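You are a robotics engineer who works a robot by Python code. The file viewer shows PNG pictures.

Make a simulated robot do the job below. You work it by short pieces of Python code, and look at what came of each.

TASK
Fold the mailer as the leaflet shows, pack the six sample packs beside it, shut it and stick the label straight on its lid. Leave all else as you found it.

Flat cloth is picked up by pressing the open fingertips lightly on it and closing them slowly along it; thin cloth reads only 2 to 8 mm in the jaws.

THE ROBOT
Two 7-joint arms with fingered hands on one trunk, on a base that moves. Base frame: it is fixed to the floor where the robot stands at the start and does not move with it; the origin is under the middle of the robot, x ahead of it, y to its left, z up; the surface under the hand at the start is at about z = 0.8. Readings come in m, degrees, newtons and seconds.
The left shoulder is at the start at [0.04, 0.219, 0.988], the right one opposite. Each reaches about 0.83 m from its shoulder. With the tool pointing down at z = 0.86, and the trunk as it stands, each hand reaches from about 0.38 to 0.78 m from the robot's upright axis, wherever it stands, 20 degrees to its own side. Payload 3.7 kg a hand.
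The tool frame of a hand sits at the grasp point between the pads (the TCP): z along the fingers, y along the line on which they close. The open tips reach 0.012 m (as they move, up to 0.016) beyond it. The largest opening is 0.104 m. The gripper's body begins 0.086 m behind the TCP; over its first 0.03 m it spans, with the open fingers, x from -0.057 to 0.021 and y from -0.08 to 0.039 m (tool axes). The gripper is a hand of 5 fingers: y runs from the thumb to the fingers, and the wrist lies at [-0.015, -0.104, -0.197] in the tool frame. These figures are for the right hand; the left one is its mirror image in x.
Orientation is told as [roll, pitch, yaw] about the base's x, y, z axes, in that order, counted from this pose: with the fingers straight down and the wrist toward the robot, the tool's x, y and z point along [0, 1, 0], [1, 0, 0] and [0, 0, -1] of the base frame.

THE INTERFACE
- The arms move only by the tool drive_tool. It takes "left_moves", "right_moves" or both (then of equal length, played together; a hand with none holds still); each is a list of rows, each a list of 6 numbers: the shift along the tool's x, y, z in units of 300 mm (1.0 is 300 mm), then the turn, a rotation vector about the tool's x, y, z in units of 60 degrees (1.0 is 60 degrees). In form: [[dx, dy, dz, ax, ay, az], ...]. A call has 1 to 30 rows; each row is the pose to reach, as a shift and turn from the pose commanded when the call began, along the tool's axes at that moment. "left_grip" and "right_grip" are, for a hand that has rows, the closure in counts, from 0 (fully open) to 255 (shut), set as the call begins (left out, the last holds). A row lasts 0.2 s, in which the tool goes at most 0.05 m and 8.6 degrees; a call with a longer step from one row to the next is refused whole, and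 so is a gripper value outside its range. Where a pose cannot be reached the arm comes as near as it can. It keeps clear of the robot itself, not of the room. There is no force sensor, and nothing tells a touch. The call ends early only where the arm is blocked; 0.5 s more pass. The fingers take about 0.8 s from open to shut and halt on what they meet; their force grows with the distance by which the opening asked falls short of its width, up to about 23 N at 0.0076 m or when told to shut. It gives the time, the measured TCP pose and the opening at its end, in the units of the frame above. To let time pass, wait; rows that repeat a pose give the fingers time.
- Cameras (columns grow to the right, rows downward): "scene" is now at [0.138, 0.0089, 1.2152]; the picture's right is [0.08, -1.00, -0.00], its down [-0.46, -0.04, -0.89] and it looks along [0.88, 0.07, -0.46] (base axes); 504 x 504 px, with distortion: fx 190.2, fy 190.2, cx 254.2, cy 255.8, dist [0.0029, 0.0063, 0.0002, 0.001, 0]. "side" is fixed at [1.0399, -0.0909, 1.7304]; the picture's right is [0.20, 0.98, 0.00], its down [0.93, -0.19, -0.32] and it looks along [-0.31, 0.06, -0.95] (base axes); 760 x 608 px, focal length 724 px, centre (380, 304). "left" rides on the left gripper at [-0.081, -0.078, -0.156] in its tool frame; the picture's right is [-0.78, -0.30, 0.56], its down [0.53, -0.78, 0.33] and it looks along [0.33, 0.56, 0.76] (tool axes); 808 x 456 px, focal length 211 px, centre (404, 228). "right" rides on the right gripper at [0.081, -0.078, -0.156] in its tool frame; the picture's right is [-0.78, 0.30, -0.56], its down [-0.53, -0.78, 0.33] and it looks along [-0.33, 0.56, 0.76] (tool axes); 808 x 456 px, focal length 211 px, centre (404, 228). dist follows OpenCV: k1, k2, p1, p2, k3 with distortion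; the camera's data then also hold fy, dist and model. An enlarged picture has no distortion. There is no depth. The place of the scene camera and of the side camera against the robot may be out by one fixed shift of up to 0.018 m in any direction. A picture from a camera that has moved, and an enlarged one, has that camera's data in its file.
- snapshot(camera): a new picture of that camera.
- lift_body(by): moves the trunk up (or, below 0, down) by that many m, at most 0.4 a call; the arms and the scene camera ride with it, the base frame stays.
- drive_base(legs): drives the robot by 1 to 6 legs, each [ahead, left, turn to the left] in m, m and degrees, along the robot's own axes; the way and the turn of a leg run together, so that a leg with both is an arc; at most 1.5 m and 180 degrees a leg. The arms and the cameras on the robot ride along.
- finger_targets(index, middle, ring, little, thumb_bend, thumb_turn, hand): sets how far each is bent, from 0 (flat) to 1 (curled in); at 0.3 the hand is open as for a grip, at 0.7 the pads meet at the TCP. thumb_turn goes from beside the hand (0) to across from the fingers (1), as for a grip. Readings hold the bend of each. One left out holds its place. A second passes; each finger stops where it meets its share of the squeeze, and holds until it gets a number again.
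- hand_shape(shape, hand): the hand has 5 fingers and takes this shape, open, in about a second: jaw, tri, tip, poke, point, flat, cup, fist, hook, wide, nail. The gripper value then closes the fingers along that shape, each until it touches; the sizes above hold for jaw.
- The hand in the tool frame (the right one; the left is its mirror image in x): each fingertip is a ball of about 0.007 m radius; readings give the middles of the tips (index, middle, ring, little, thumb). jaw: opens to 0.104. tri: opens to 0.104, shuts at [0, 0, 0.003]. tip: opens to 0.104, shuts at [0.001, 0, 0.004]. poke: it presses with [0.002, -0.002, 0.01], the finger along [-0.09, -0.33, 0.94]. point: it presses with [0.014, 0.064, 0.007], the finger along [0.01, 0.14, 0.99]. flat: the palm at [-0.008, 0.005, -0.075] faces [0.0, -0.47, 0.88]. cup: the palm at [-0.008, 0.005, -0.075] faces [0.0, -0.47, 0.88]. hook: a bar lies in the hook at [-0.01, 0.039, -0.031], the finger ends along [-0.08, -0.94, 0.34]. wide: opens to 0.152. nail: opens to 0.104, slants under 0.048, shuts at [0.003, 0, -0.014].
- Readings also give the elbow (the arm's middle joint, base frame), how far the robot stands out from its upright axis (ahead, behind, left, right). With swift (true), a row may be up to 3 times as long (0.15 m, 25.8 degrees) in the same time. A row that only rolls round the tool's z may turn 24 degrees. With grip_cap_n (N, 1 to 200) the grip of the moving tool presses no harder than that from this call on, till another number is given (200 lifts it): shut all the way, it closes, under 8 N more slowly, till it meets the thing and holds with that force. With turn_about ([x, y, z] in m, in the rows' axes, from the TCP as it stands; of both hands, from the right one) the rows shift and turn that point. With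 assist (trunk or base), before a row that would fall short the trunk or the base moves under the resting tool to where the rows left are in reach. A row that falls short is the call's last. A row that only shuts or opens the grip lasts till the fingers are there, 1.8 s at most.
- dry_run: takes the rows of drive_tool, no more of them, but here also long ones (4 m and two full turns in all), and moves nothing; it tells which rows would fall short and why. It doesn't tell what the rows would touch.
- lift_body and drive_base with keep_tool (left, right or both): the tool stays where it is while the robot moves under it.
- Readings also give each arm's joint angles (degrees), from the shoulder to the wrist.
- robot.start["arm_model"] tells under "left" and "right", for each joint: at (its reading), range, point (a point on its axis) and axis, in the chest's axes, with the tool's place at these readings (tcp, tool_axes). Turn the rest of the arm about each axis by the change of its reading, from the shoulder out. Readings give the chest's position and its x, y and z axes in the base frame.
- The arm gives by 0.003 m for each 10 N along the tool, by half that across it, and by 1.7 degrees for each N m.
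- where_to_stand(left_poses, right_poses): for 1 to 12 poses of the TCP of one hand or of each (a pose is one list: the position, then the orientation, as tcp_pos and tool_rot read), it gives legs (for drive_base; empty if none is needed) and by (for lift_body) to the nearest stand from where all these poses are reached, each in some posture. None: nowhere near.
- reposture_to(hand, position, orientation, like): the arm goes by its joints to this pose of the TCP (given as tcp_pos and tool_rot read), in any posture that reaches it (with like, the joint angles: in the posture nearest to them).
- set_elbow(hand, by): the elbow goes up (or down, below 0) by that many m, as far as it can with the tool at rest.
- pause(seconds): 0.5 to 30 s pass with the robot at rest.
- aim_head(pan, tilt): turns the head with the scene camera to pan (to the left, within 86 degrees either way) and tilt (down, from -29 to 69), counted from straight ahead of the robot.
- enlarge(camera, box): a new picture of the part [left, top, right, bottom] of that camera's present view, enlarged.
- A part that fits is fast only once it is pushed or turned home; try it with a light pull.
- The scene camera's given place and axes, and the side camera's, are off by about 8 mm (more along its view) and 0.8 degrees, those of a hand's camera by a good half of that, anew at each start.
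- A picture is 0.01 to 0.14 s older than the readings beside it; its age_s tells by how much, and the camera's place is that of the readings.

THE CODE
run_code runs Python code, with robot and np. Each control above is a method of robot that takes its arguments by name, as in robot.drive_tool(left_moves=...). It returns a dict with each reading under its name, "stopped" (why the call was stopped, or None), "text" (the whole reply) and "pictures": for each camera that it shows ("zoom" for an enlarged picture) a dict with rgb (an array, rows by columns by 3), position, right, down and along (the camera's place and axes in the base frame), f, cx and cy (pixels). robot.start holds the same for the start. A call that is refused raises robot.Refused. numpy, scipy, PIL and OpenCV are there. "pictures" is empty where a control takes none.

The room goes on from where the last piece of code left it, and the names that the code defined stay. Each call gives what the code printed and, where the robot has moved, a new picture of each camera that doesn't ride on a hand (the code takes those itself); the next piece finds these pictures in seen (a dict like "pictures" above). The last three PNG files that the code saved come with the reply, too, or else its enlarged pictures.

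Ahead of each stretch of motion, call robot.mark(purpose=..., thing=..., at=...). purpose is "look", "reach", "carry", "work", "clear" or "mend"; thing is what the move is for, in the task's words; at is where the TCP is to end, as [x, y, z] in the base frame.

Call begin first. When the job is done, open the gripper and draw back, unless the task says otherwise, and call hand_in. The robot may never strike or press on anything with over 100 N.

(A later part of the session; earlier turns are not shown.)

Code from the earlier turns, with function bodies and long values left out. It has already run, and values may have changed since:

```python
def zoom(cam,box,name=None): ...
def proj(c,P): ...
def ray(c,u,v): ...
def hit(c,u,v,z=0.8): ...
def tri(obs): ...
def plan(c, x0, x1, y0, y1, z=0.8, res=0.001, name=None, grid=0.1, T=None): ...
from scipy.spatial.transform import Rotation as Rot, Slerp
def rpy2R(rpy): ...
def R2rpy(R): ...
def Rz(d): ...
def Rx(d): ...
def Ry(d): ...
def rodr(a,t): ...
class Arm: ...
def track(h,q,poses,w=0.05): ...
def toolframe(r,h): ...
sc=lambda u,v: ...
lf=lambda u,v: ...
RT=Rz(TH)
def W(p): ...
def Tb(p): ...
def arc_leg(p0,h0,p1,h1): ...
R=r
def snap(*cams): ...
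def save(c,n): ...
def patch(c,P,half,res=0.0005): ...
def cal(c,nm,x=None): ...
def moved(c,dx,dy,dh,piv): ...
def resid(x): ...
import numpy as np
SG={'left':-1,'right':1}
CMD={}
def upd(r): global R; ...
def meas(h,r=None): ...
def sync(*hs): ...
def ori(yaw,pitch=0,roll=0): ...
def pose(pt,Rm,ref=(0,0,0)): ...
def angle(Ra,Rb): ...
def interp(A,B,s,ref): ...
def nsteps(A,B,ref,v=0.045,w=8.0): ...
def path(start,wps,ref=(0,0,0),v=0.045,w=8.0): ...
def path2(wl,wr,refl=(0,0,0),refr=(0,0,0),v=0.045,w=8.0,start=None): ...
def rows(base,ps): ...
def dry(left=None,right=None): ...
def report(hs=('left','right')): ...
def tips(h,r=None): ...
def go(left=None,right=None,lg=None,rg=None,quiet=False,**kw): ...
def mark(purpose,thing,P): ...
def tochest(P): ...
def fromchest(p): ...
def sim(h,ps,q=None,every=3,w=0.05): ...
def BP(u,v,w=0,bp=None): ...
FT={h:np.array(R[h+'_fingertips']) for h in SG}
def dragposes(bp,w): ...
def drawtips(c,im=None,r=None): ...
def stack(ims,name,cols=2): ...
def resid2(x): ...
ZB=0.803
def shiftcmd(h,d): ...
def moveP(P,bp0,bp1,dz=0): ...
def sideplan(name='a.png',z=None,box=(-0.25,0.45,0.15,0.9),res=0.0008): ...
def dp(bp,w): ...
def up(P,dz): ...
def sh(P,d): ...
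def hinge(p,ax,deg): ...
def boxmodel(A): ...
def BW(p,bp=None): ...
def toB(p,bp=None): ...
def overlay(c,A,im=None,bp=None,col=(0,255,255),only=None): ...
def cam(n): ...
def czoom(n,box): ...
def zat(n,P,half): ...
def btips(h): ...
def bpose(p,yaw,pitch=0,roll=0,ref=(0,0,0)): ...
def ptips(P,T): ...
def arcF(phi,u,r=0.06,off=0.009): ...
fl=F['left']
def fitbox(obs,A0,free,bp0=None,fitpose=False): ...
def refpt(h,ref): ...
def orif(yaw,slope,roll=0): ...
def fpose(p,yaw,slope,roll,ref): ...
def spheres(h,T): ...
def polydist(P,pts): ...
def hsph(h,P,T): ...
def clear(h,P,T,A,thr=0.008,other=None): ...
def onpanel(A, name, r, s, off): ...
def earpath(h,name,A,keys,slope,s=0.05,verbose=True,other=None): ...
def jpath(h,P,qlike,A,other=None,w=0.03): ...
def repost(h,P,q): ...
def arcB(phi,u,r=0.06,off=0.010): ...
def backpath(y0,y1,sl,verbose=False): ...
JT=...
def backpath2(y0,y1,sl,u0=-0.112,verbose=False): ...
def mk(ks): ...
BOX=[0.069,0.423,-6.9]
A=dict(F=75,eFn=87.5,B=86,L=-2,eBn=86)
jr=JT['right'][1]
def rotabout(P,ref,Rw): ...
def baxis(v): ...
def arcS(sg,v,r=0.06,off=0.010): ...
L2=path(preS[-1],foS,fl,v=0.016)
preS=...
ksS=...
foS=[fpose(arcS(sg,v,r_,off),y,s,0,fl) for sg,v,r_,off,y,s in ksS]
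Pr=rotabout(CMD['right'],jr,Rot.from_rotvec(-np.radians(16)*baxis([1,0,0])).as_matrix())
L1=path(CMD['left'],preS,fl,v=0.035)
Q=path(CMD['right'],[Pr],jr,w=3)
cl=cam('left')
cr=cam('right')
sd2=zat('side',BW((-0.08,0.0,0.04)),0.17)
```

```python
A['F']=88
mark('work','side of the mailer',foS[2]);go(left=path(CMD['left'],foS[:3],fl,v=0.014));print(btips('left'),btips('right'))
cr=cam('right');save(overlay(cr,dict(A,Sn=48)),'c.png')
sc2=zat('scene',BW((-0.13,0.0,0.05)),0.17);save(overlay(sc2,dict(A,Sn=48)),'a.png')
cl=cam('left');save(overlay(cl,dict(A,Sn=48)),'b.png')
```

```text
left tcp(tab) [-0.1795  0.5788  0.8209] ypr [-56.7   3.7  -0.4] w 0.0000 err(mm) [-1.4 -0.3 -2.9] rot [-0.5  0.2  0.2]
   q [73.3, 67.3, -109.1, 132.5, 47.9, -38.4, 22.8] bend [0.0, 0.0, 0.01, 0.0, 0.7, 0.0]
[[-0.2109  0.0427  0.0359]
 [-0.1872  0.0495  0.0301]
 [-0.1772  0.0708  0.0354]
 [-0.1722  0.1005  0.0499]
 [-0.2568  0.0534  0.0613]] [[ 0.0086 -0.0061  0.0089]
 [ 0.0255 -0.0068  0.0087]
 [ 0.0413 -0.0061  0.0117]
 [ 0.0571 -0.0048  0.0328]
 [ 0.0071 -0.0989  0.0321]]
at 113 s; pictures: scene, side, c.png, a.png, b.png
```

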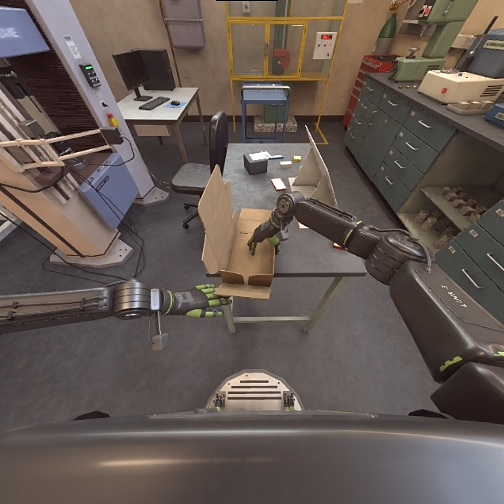

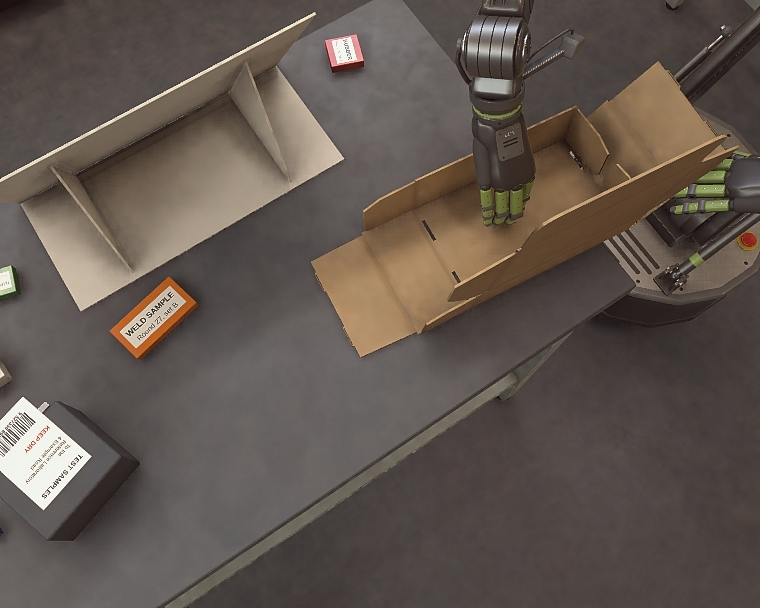

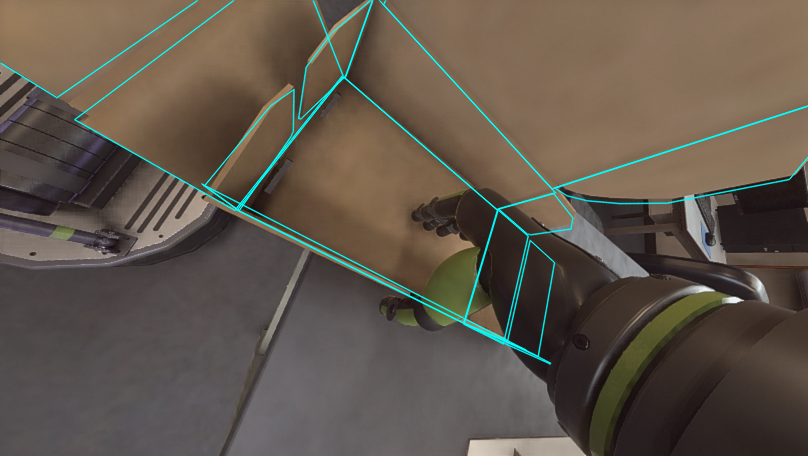

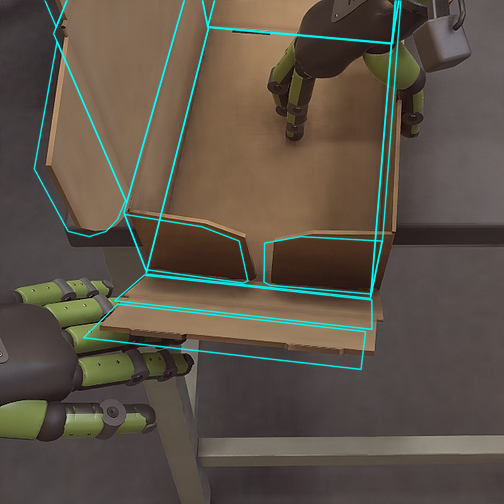

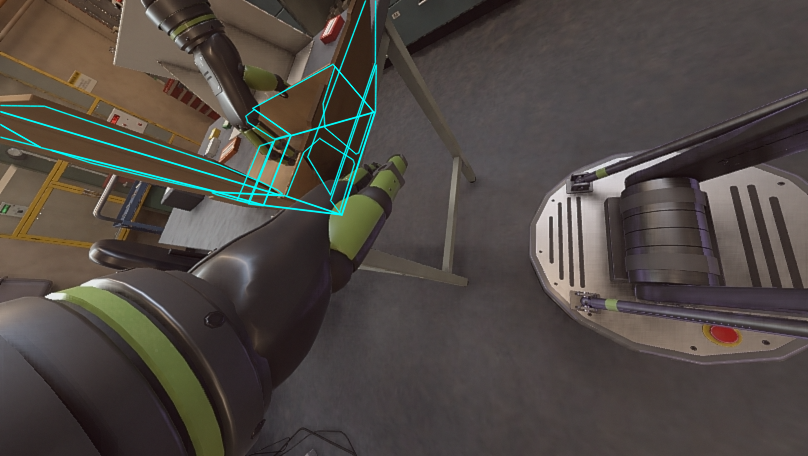

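```python
def jawtips(h,gap):
    y=gap/2+0.007;dz=0.005*np.sin(np.pi*min(gap,0.104)/0.104)
    T=np.array([[0.006,y,0.003+dz],[-0.011,y,0.004+dz],[-0.0275,y+0.001,dz],[-0.043,y+0.001,-0.013-0.05*gap+dz*0.5],[0,-y-0.001,0.0025+dz]])
    return T*[SG[h],1,1]
JL=jawtips('left',0.05);jf=JL[1]
def rollpath(JL,v0=0.008,yaw=0):
    ks=[(0,-0.010,0.126,-18),(30,0.019,0.124,-18),(60,0.040,0.110,-18),(88,0.0495,0.089,-18),(113,0.051,0.069,-12),(133,0.052,0.049,-5),(143,0.052,0.034,0)]
    return ks,[bpose((-0.128+x,v0,z),yaw,p,0,JL[1]) for th,x,z,p in ks]
ksR,roll=rollpath(JL)
oth=('right',up(CMD['right'],0.008),np.array(R['right_fingertips']))
for k,P in zip(ksR,roll): print(k,ptips(P,JL)[4].round(3),clear('left',P,JL,dict(A,Sn=90,In=k[0]),other=oth))
upP=fpose((-0.139,0.015,0.125),-6,20,0,fl);print(clear('left',upP,FT['left'],dict(A,Sn=90)))
L2=path(CMD['left'],foS[3:]+[upP],fl,v=0.016);L3=path(upP,roll,jf,v=0.016)
sim('left',L2+L3,every=2);dry(left=L2+L3);
```

```text
(0, -0.01, 0.126, -18) [-0.2   -0.003  0.107] In:mid -8,midP -7,ring -4,ringP -2
(30, 0.019, 0.124, -18) [-0.171 -0.003  0.105] In:midT -4,idxT -4,ringT -2,mid -2
(60, 0.04, 0.11, -18) [-0.15  -0.003  0.091] In:midT -5,idxT -4,ringT -1,mid 2
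(88, 0.0495, 0.089, -18) [-0.141 -0.003  0.07 ] eFn:thT 5 | eBn:thT 7 | Sn:thT 3,th 7 | In:midT -5,idxT -4,ringT -0,mid 5
(113, 0.051, 0.069, -12) [-0.141 -0.003  0.057] eFn:thT 3,th 7 | eBn:thT 6 | Sn:thT 3,th 5 | In:midT -3,idxT -2,ringT 1,idx 6
(133, 0.052, 0.049, -5) [-0.141 -0.003  0.045] eFn:thT 3,th 4 | eBn:thT 5,th 7 | Sn:thT 3,th 4 | In:midT -1,idxT -0,ringT 2,idx 7
(143, 0.052, 0.034, 0) [-0.141 -0.003  0.036] eFn:th 3,thT 3 | eBn:thT 5,th 5 | Sn:th 3,thT 3,thB 6 | In:midT -1,idxT 0,ringT 3,idx 7
In:midT 2
0 [  70.   66. -105.  135.   42.  -43.   33.] elbow [-0.32  0.91  1.13] wrist [-0.23  0.65  1.03] 
2 [ 63.  62. -98. 139.  31. -55.  51.] elbow [-0.3  0.9  1.1] wrist [-0.24  0.62  1.04] 
4 [ 60.  51. -92. 139.  27. -72.  66.] elbow [-0.26  0.86  1.07] wrist [-0.24  0.57  1.05] 
6 [ 58.  43. -91. 142.  19. -85.  77.] elbow [-0.24  0.83  1.05] wrist [-0.27  0.54  1.06] FAIL 0.005 0.3
7 [ 59.  38. -92. 142.  17. -92.  82.] elbow [-0.23  0.81  1.05] wrist [-0.27  0.52  1.07] FAIL 0.010 0.7
8 [ 60.  33. -93. 142.  14. -99.  88.] elbow [-0.21  0.79  1.04] wrist [-0.28  0.5   1.07] FAIL 0.011 0.8
9 [  62.   32.  -94.  142.   14. -100.   89.] elbow [-0.21  0.78  1.05] wrist [-0.28  0.5   1.07] FAIL 0.006 0.4
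10 [  62.   32.  -93.  142.   12. -101.   89.] elbow [-0.2   0.78  1.05] wrist [-0.28  0.5   1.08] 
12 [  63.   30.  -92.  139.   11. -102.   89.] elbow [-0.2   0.77  1.05] wrist [-0.27  0.49  1.08] 
14 [  64.   27.  -91.  136.    9. -103.   89.] elbow [-0.19  0.76  1.05] wrist [-0.26  0.47  1.08] 
16 [ 65.  28. -89. 131.  10. -97.  87.] elbow [-0.19  0.76  1.06] wrist [-0.23  0.47  1.08] 
18 [ 64.  28. -89. 126.  10. -93.  86.] elbow [-0.19  0.76  1.05] wrist [-0.21  0.47  1.07] 
20 [ 61.  28. -89. 123.   7. -89.  86.] elbow [-0.2   0.76  1.04] wrist [-0.2   0.47  1.05] 
22 [ 61.  27. -87. 119.  13. -87.  83.] elbow [-0.2   0.76  1.04] wrist [-0.18  0.47  1.05] 
24 [ 61.  26. -85. 114.  22. -85.  80.] elbow [-0.19  0.75  1.04] wrist [-0.16  0.46  1.05] 
25 [ 61.  26. -84. 111.  27. -84.  78.] elbow [-0.19  0.75  1.04] wrist [-0.14  0.46  1.04] 
DRY: left hand would fall short: row 8, 9 (row 8: joint 4 at its end (1 is at the shoulder); short by 0.006 m and 2.0 degrees; another posture of the arm reaches the last pose; with assist the robot looks for a place from which the rows are in reach)
left fingertips at the last pose, as now bent (base frame): [[0.645, 0.21, 0.868], [0.67, 0.206, 0.863], [0.688, 0.219, 0.869], [0.705, 0.246, 0.881], [0.608, 0.24, 0.891]]
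at 113 s; pictures: scene, side
```

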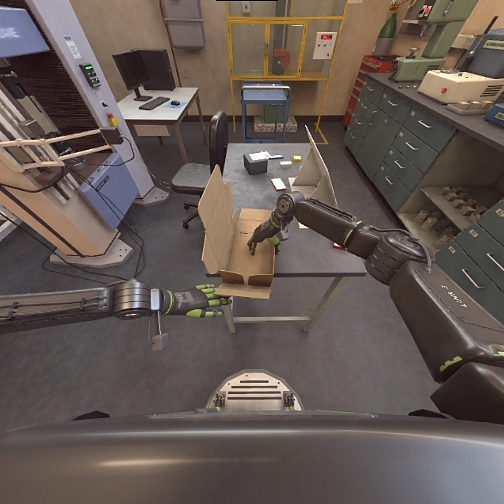

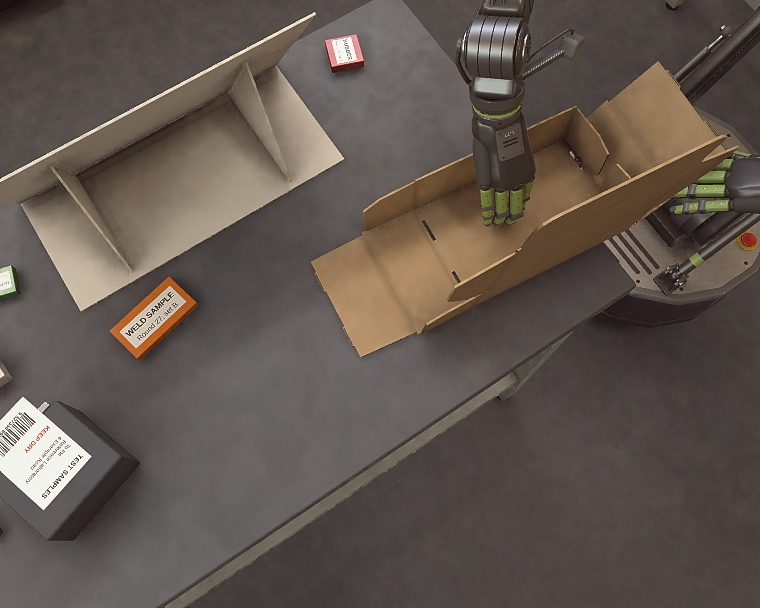

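```python
def rollpath(JL,v0=0.008,yaw=0):
    ks=[(0,-0.014,0.124,-5),(30,0.017,0.127,-12),(60,0.040,0.114,-17),(88,0.0495,0.092,-18),(113,0.051,0.069,-12),(133,0.052,0.049,-5),(143,0.052,0.034,0)]
    return ks,[bpose((-0.128+x,v0,z),yaw,p,0,JL[1]) for th,x,z,p in ks]
ksR,roll=rollpath(JL)
foS2=[fpose(arcS(68,0.04,0.064,0.016),-34,32,0,fl),fpose(arcS(88,0.026,0.066,0.011),-20,32,0,fl),fpose((-0.137,0.018,0.118),-10,32,0,fl)]
L2=path(CMD['left'],foS2,fl,v=0.016);L3=path(foS2[-1],roll,jf,v=0.016)
t=dry(left=L2+L3)
if 'every row' in t:
    mark('work','side of the mailer',foS2[-1]);go(left=L2);print(btips('left'))
    A['Sn']=90
    cr=cam('right');save(overlay(cr,A),'c.png')
    sc2=zat('side',BW((-0.1,0.0,0.07)),0.17);save(overlay(sc2,A),'a.png')
    cl=cam('left');save(overlay(cl,A),'b.png')
```

```text
DRY: every row is in reach
left fingertips at the last pose, as now bent (base frame): [[0.645, 0.21, 0.868], [0.67, 0.206, 0.863], [0.688, 0.219, 0.869], [0.705, 0.246, 0.881], [0.608, 0.24, 0.891]]
left tcp(tab) [-0.1723  0.4796  0.9073] ypr [-16.9   4.   -0.2] w 0.0000 err(mm) [-1.9  1.2 -1.6] rot [-0.2  0.1  0. ]
   q [70.8, 37.6, -90.3, 142.6, 38.2, -92.4, 85.3] bend [0.0, 0.0, 0.0, 0.0, 0.7, 0.0]
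[[-0.1518 -0.0012  0.1217]
 [-0.138   0.0192  0.116 ]
 [-0.1427  0.0427  0.121 ]
 [-0.1591  0.068   0.1361]
 [-0.1938 -0.0224  0.1472]]
at 116 s; pictures: scene, side, c.png, a.png, b.png
```

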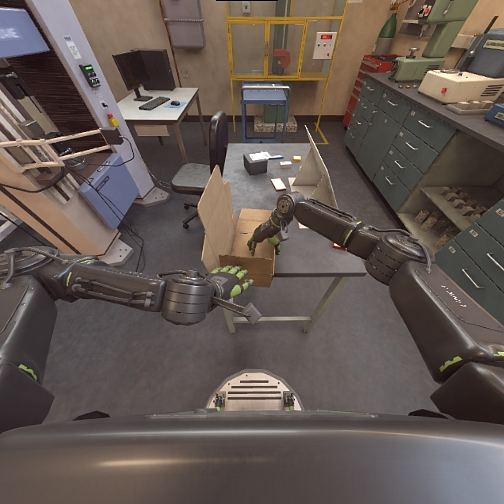

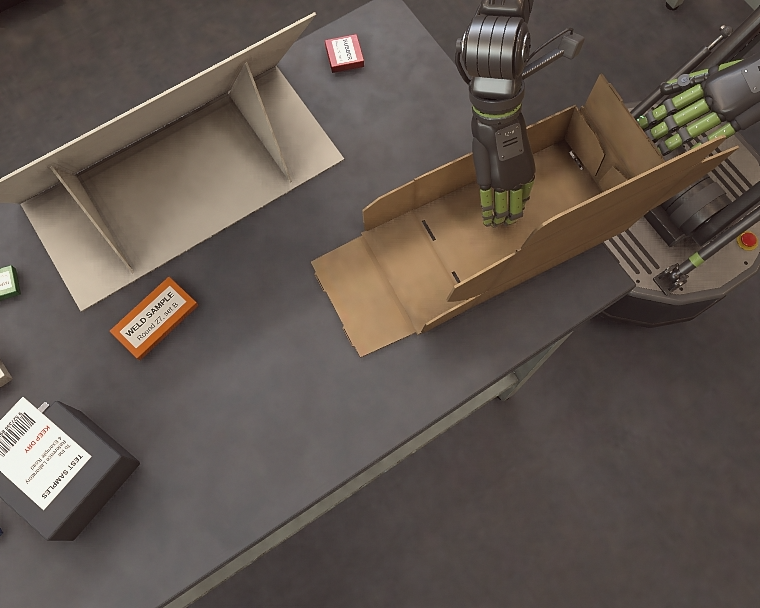

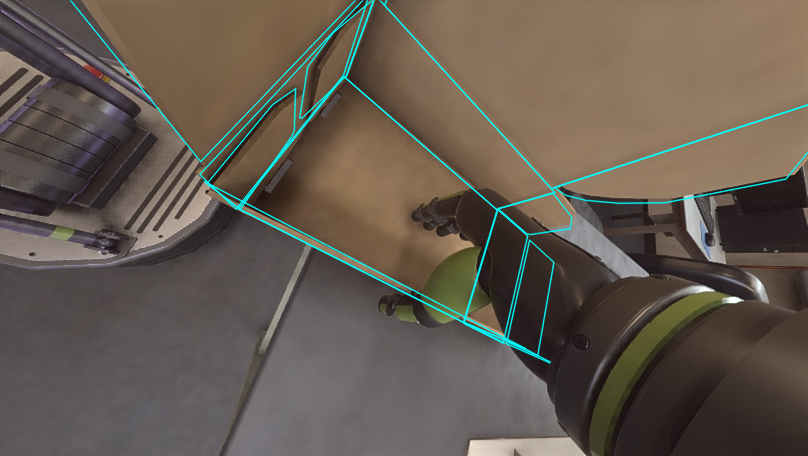

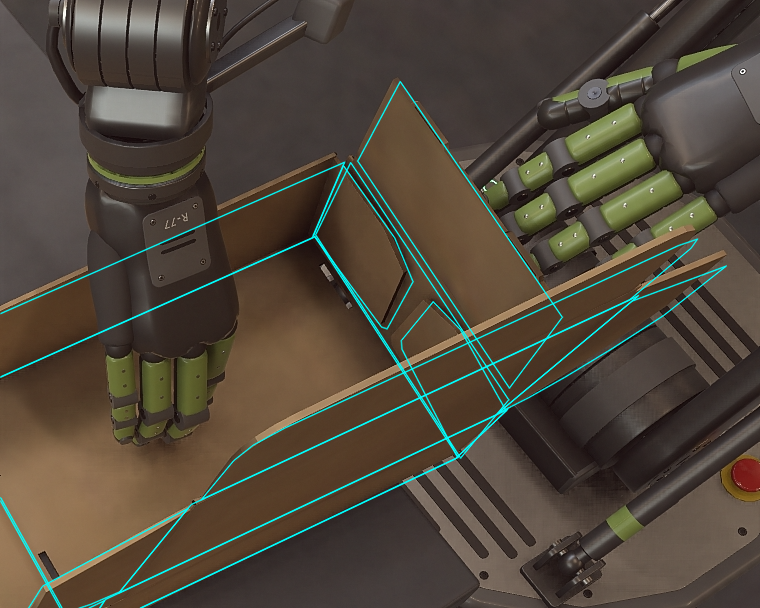

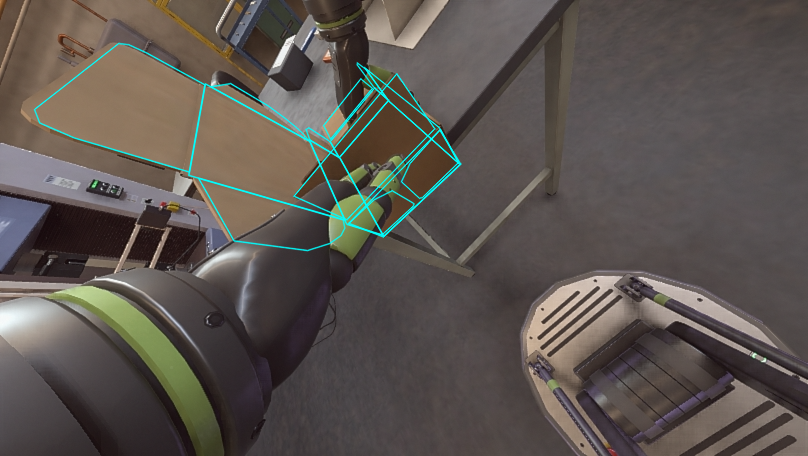

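```python
mark('work','side of the mailer',roll[3])
upd(robot.hand_shape(shape='jaw',hand='left'));print(btips('left'))
go(left=path(CMD['left'],roll[:4],jf,v=0.014),lg=132);print(btips('left'),R['left_fingertips'])
A['In']=95
cr=cam('right');save(overlay(cr,A),'c.png')
sc2=zat('side',BW((-0.1,0.0,0.07)),0.13);save(overlay(sc2,A),'a.png')
cl=czoom('left',[250,90,600,287]);save(overlay(cl,A),'b.png')
```

```text
[[-0.19    0.0119  0.0975]
 [-0.1829  0.0275  0.0959]
 [-0.1738  0.043   0.1016]
 [-0.1792  0.0602  0.1197]
 [-0.3001  0.0282  0.1036]]
left tcp(tab) [-0.0432  0.4332  0.8921] ypr [ -6.8 -18.   -0.2] w 0.0506 err(mm) [-0.9 -0.2 -1.6] rot [-0.2  0.   0. ]
   q [68.9, 27.6, -97.1, 123.1, 10.0, -88.5, 93.3] bend [0.5, 0.51, 0.51, 0.5, 0.5, 1.0]
[[-0.0808 -0.0096  0.0956]
 [-0.0815  0.0083  0.0959]
 [-0.0809  0.0241  0.0985]
 [-0.0827  0.039   0.111 ]
 [-0.143  -0.0027  0.076 ]] [[-0.0063, 0.0322, 0.0037], [0.0116, 0.0317, 0.0031], [0.0274, 0.0331, 0.0008], [0.0422, 0.0353, -0.0117], [0.0007, -0.033, 0.0031]]
at 120 s; pictures: scene, side, c.png, a.png, b.png
```

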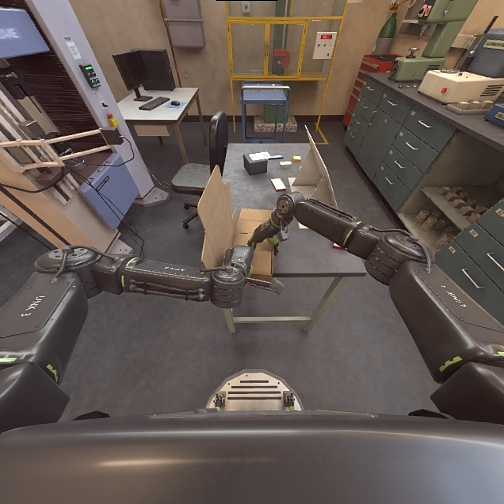

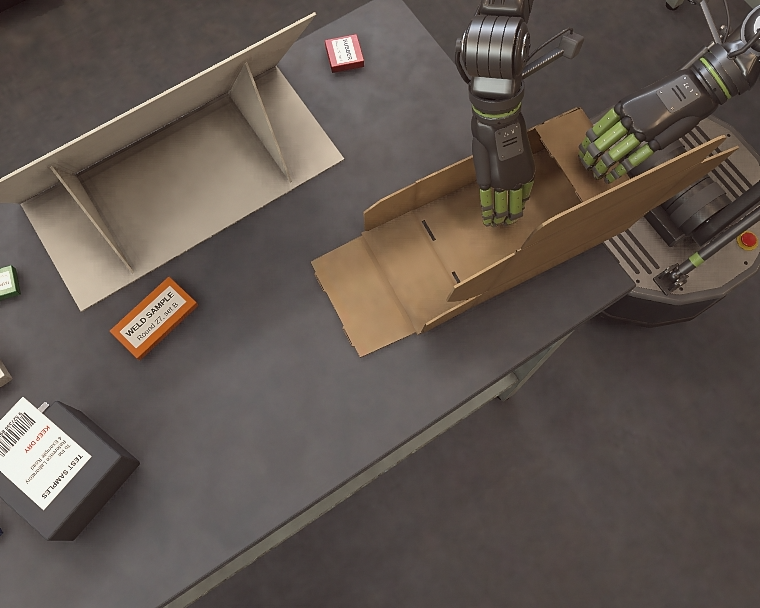

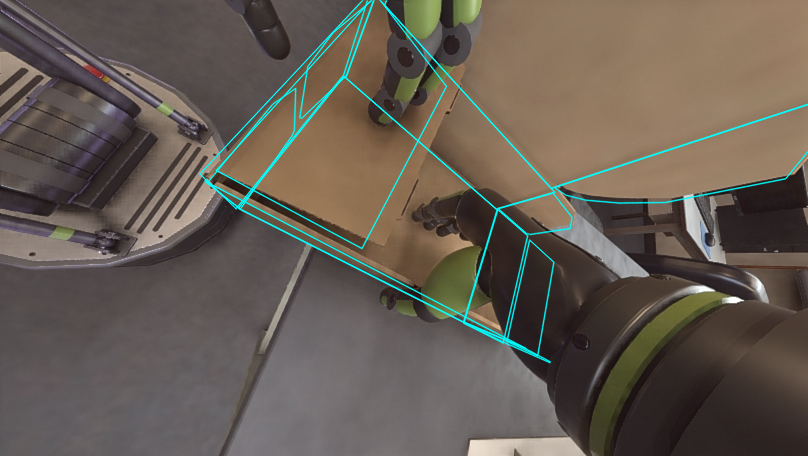

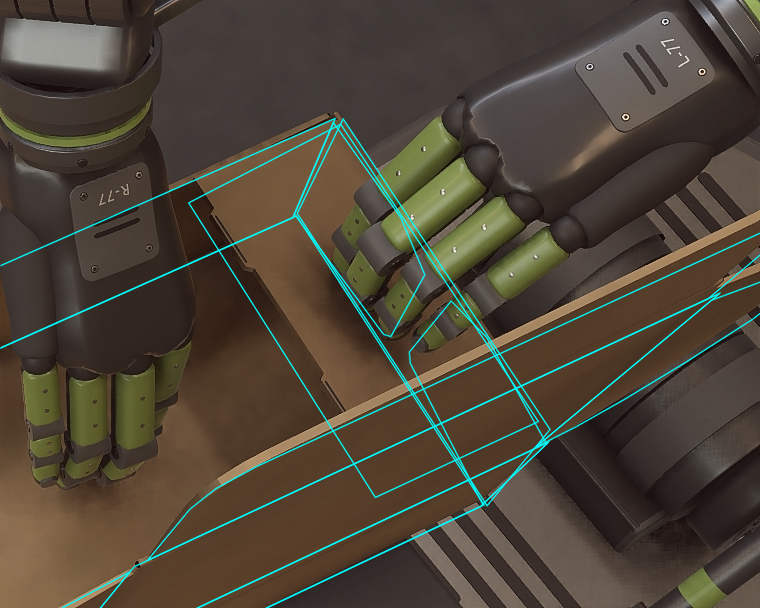

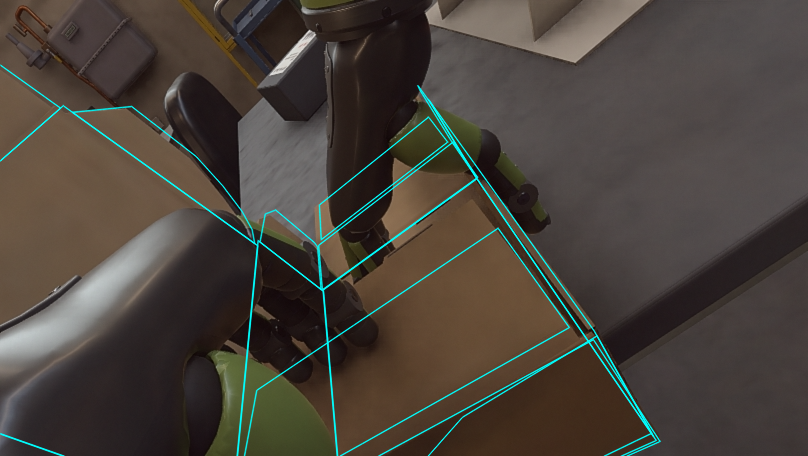

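```python
JL=np.array(R['left_fingertips']);jf=JL[1]
ks=[(0.050,0.084,-21),(0.051,0.066,-15),(0.052,0.048,-7),(0.0525,0.033,0)]
roll2=[bpose((-0.128+x,0.008,z),0,p,0,jf) for x,z,p in ks]
for P in roll2: print(ptips(P,JL)[[0,1,4]].round(3).tolist())
mark('work','side of the mailer',roll2[-1])
go(left=path(CMD['left'],roll2,jf,v=0.01));print(btips('left'))
A['In']=145
cr=czoom('right',[170,0,520,240]);save(overlay(cr,A),'c.png')
sc2=zat('side',BW((-0.1,0.0,0.05)),0.13);save(overlay(sc2,A),'a.png')
cl=czoom('left',[250,90,600,287]);save(overlay(cl,A),'b.png')
```

```text
[[-0.077, -0.01, 0.084], [-0.078, 0.008, 0.084], [-0.138, -0.003, 0.061]]
[[-0.076, -0.01, 0.066], [-0.077, 0.008, 0.066], [-0.139, -0.003, 0.049]]
[[-0.075, -0.01, 0.047], [-0.076, 0.008, 0.048], [-0.14, -0.003, 0.04]]
[[-0.075, -0.01, 0.032], [-0.076, 0.008, 0.033], [-0.14, -0.003, 0.033]]
left tcp(tab) [-0.0394  0.4314  0.8381] ypr [-7.   0.  -0.1] w 0.0500 err(mm) [-1.6 -0.9 -1. ] rot [-0.1  0.  -0.1]
   q [69.3, 25.5, -95.2, 110.6, 30.1, -79.0, 86.1] bend [0.51, 0.52, 0.51, 0.5, 0.5, 1.0]
[[-0.0768 -0.0111  0.0315]
 [-0.0776  0.006   0.0317]
 [-0.0755  0.0226  0.0343]
 [-0.0733  0.0375  0.0467]
 [-0.1416 -0.0039  0.032 ]]
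at 122 s; pictures: scene, side, c.png, a.png, b.png
```

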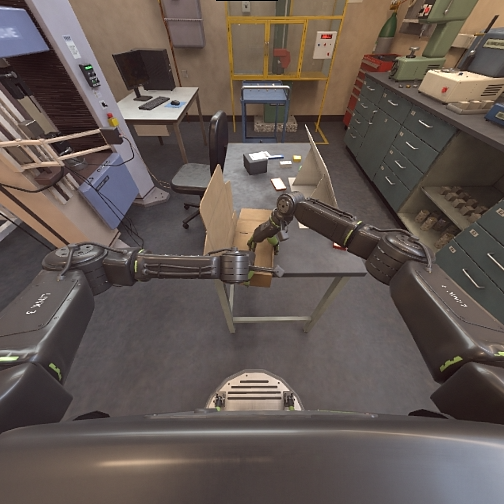

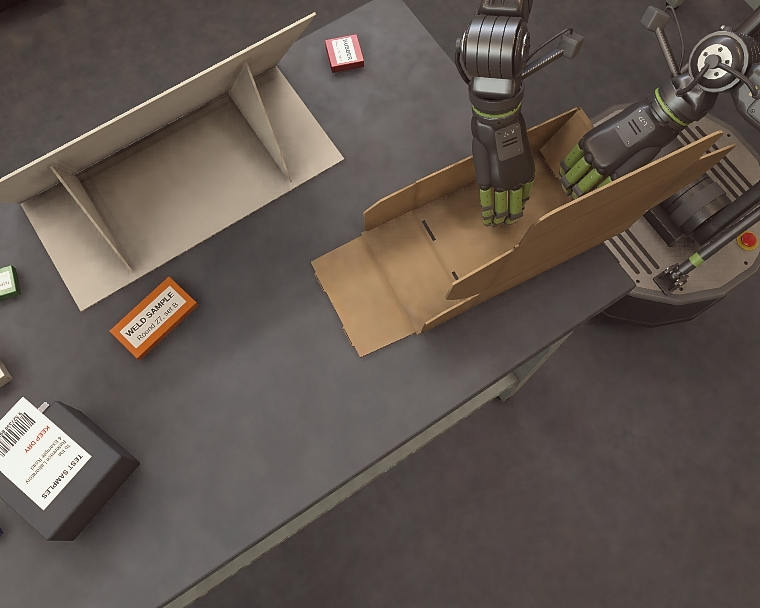

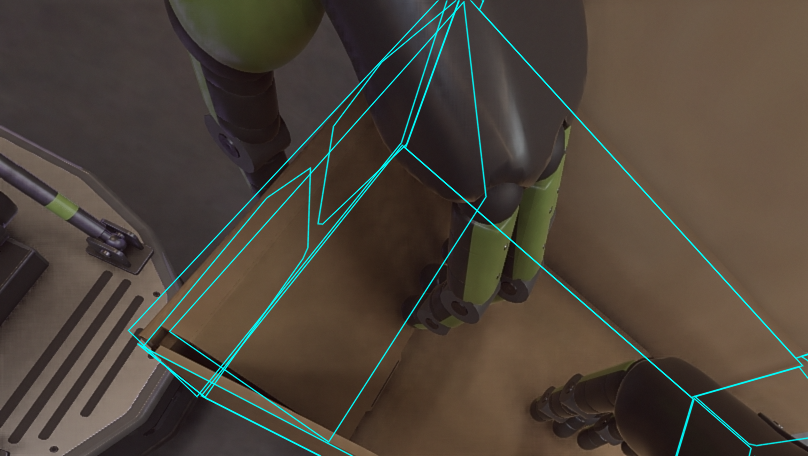

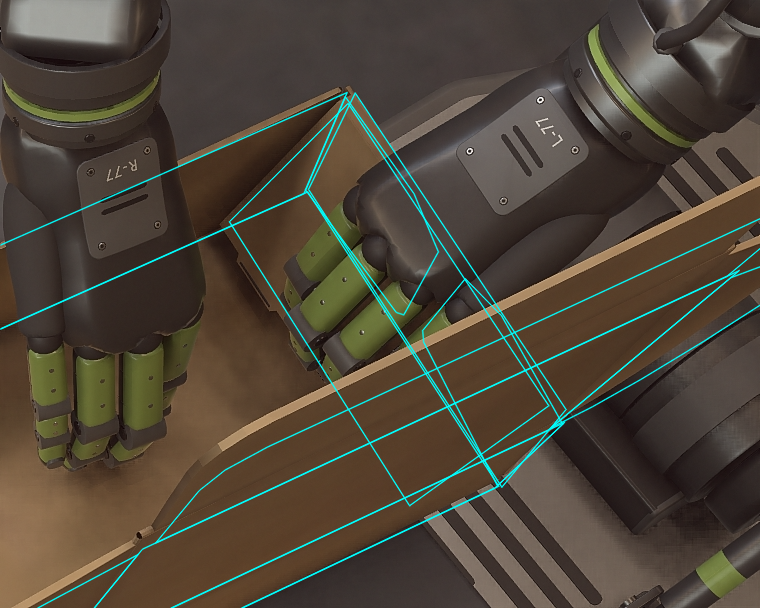

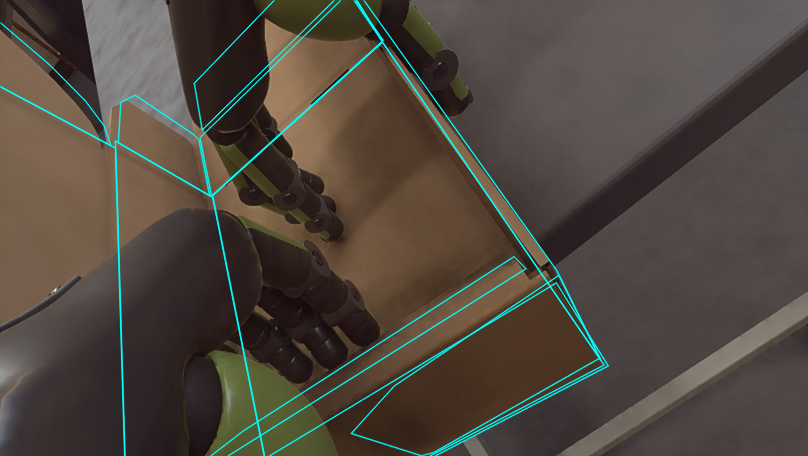

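```python
mark('work','side of the mailer',CMD['left'])
upd(robot.finger_targets(index=0.84,middle=0.84,ring=0.84,little=0.84,hand='left'));report(('left',));print(btips('left'))
A['In']=180
cr=czoom('right',[170,0,520,240]);save(cr,'c.png')
sc2=zat('side',BW((-0.1,0.0,0.03)),0.09);save(overlay(sc2,A,only=['base','Sn','In']),'a.png')
cl=czoom('left',[300,110,560,257]);save(cl,'b.png')
```

```text
left tcp(tab) [-0.0372  0.4319  0.836 ] ypr [-7.1 -0.3 -0.1] w 0.0412 err(mm) [ 0.7 -0.4 -3.1] rot [-0.1 -0.3 -0.2]
   q [69.3, 25.6, -95.2, 110.4, 30.0, -78.7, 85.9] bend [0.57, 0.57, 0.73, 0.74, 0.55, 1.0]
[[-0.0829 -0.0102  0.0278]
 [-0.0833  0.0069  0.0277]
 [-0.1017  0.0233  0.0412]
 [-0.1058  0.0344  0.051 ]
 [-0.1394 -0.0031  0.0297]]
at 123 s; pictures: scene, side, c.png, a.png, b.png
```

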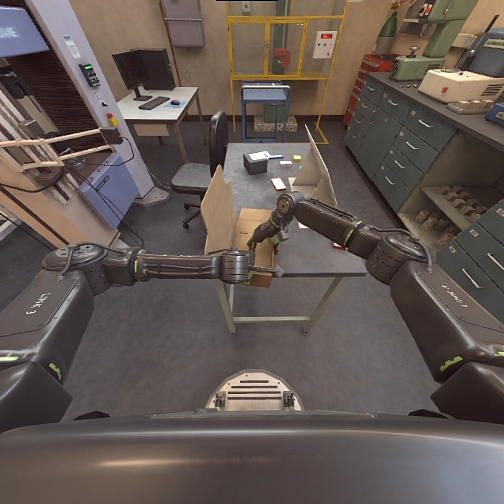

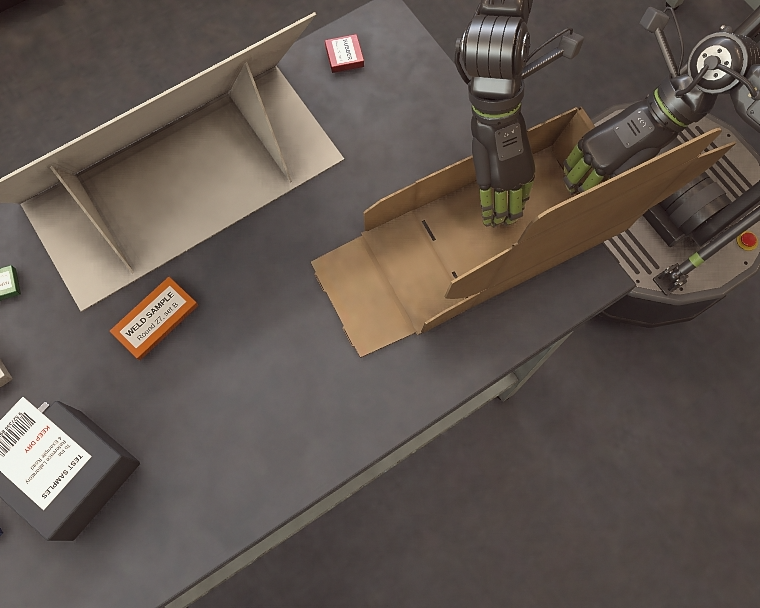

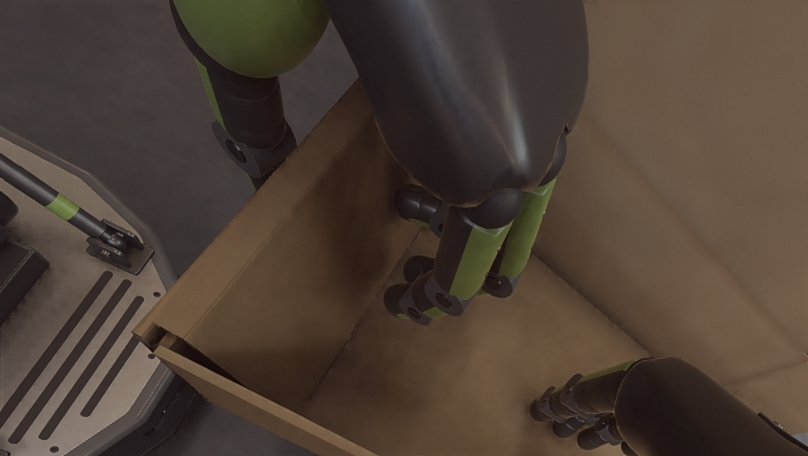

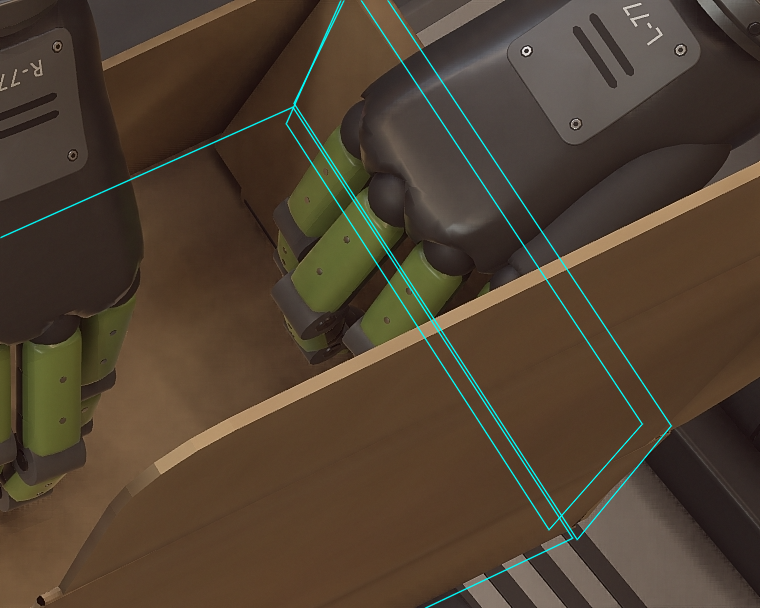

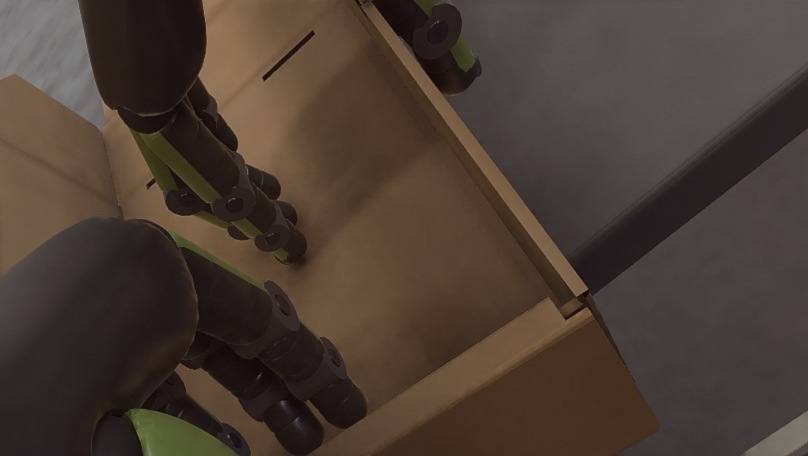

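```python
Pq=bpose((-0.128+0.004,0.0,0.031),0,0,0)
mark('work','side of the mailer',Pq)
go(left=path(CMD['left'],[Pq],v=0.009)+[Pq]*2,lg=255);print(btips('left'))
cr=czoom('right',[170,0,520,240]);save(cr,'c.png')
sc2=zat('side',BW((-0.1,0.0,0.03)),0.09);save(overlay(sc2,A,only=['base','Sn','In']),'a.png')
cl=czoom('left',[300,110,560,257]);save(cl,'b.png')
```

```text
left tcp(tab) [-0.0519  0.435   0.8359] ypr [-7.3 -0.8 -0.2] w 0.0188 err(mm) [ 2.2 -2.9  1.9] rot [-0.3 -0.8 -0.4]
   q [68.3, 26.8, -95.7, 113.8, 27.9, -80.3, 87.5] bend [0.58, 0.59, 0.61, 0.67, 0.63, 1.0]
[[-0.1008 -0.01    0.0279]
 [-0.1008  0.0083  0.029 ]
 [-0.1021  0.0246  0.0322]
 [-0.1074  0.0397  0.0449]
 [-0.137  -0.0024  0.0296]]
at 125 s; pictures: scene, side, c.png, a.png, b.png
```

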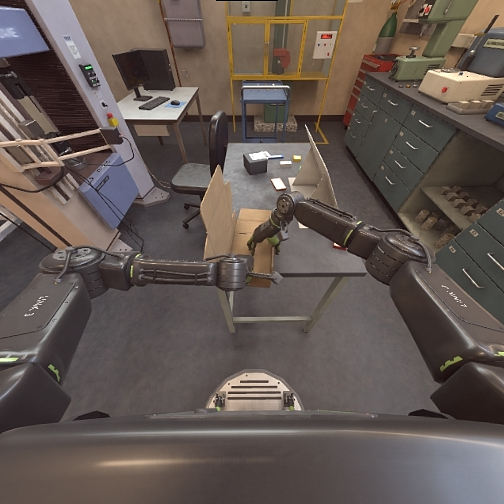

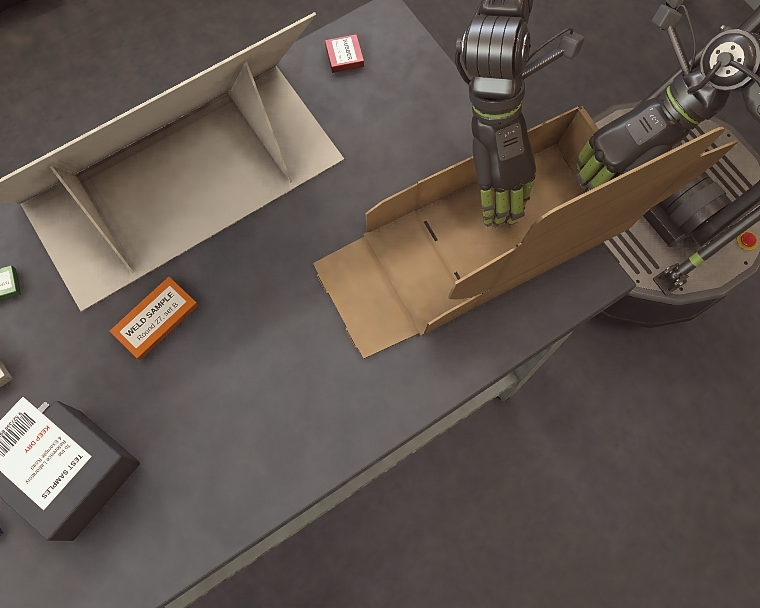

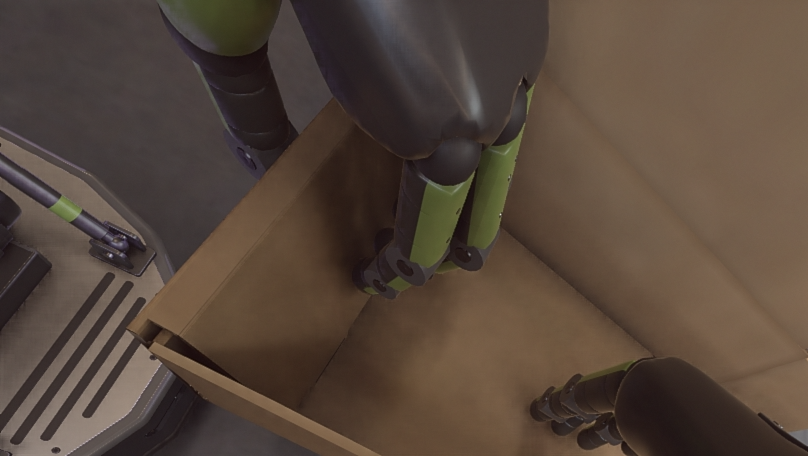

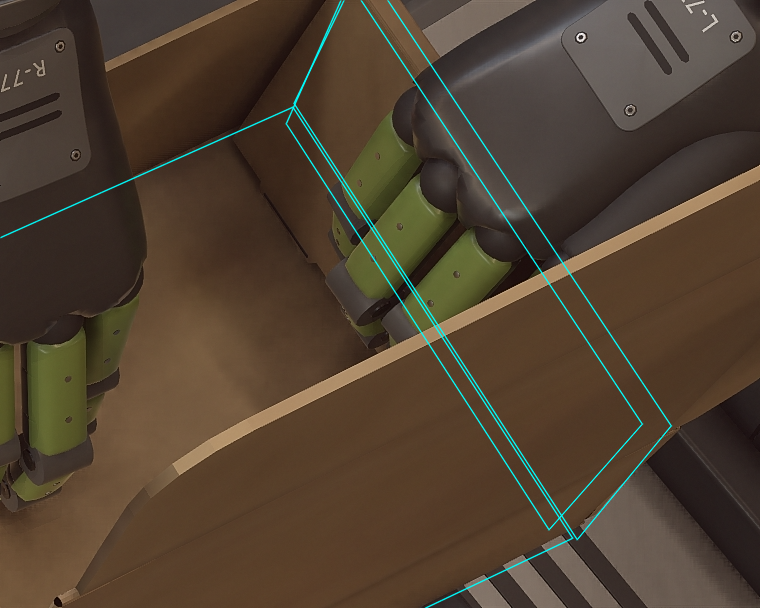

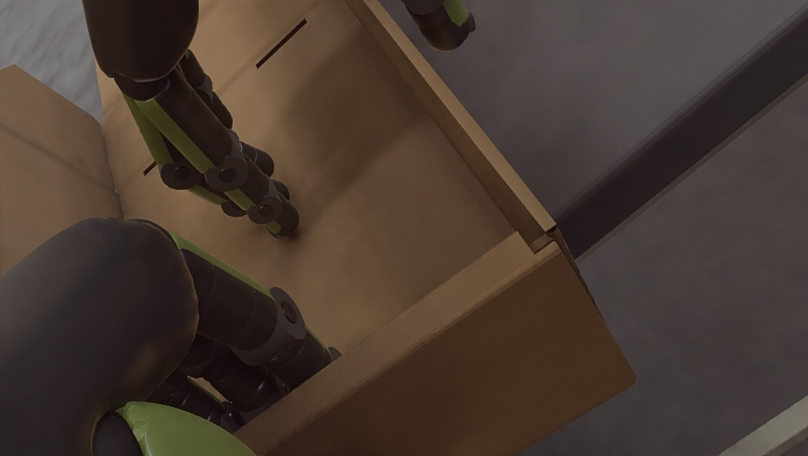

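```python
print(toB(Tb(hit(sc2,235,137,ZB))),toB(Tb(hit(sc2,262,190,ZB))),toB(Tb(hit(sc2,308,262,ZB))))
z1=zat('right',BW((-0.11,-0.045,0.0)),0.02);save(z1,'a.png')
z2=zat('side',BW((-0.115,-0.06,0.04)),0.05);save(z2,'b.png')
z3=zat('right',BW((-0.125,-0.075,0.075)),0.02);save(z3,'c.png')
```

```text
[-0.1051 -0.0808  0.    ] [-0.1032 -0.0609  0.    ] [-0.1032 -0.033   0.    ]
at 129 s; pictures: a.png, b.png, c.png
```

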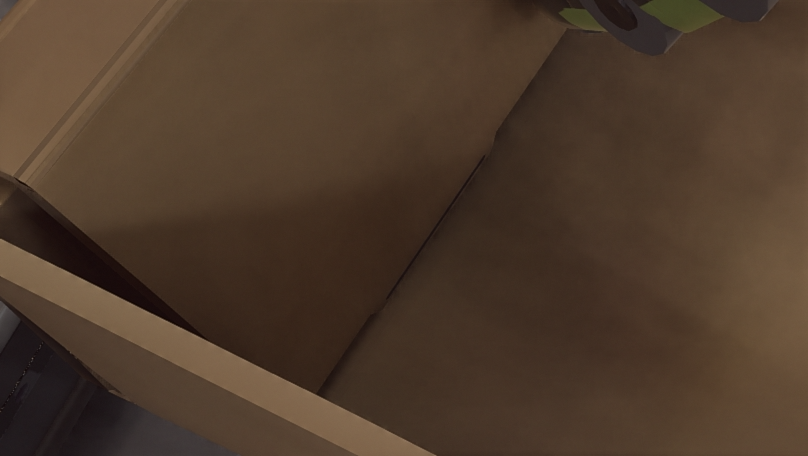

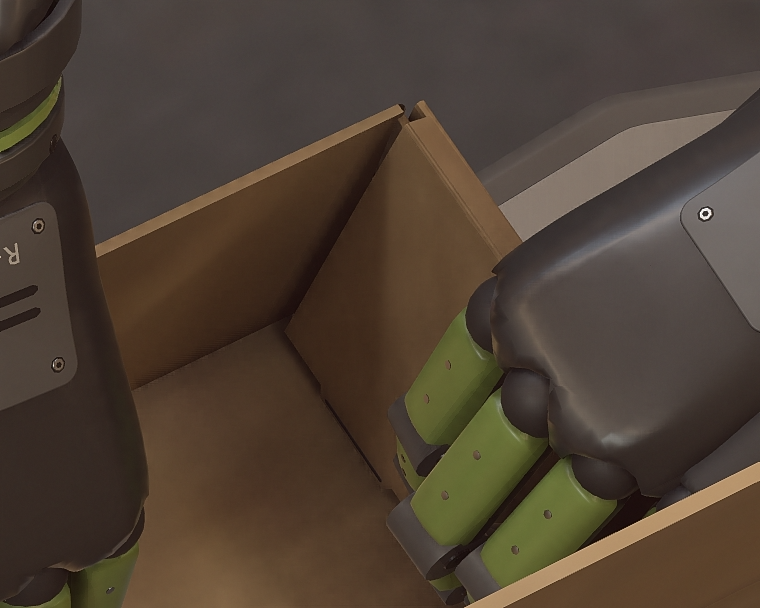

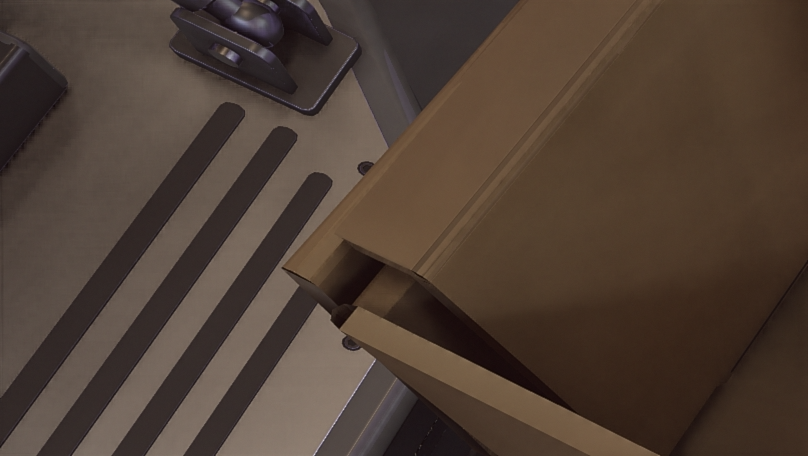

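```python
def hitv(c,u,v,vv,axis=1):
    o=toB(Tb(c['position']));d=toB(Tb(c['position']+ray(c,u,v)))-o;return o+d*(vv-o[axis])/d[axis]
def triB(obs):
    P,e=tri(obs);return toB(Tb(P)),e
print('outer top',triB([(z3,284,268),(z2,422,101)]))
print('strip a',triB([(z3,341,240),(z2,425,116)]))
print('strip b',triB([(z3,418,274),(z2,409,122)]))
print('front top',triB([(z3,358,307),(z2,405,111)]))
print('tab a',triB([(z1,376,313),(z2,321,385)]),triB([(z1,385,307),(z2,321,392)]))
for p in [(341,240),(418,274),(500,345),(575,410)]: print(hitv(z3,*p,-0.079))
z4=zat('left',BW((-0.125,-0.08,0.05)),0.03);save(z4,'a.png')
z5=zat('scene',BW((-0.125,-0.06,0.05)),0.05);save(z5,'b.png')
z6=zat('side',BW((0.25,0.0,0.0)),0.06);save(z6,'c.png')
```

```text
outer top (array([-0.1259, -0.0842,  0.0848]), [0.0003, 0.0003])
strip a (array([-0.1242, -0.0803,  0.0852]), [0.0003, 0.0003])
strip b (array([-0.1188, -0.0799,  0.0869]), [0.0006, 0.0006])
front top (array([-0.1212, -0.084 ,  0.0841]), [0.0005, 0.0005])
tab a (array([-0.1058, -0.0596,  0.0117]), [0.0005, 0.0005]) (array([-0.1053, -0.0582,  0.0108]), [0.0003, 0.0003])
[-0.1271 -0.079   0.077 ]
[-0.1203 -0.079   0.0806]
[-0.1161 -0.079   0.0681]
[-0.111  -0.079   0.0535]
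at 129 s; pictures: a.png, b.png, c.png
```

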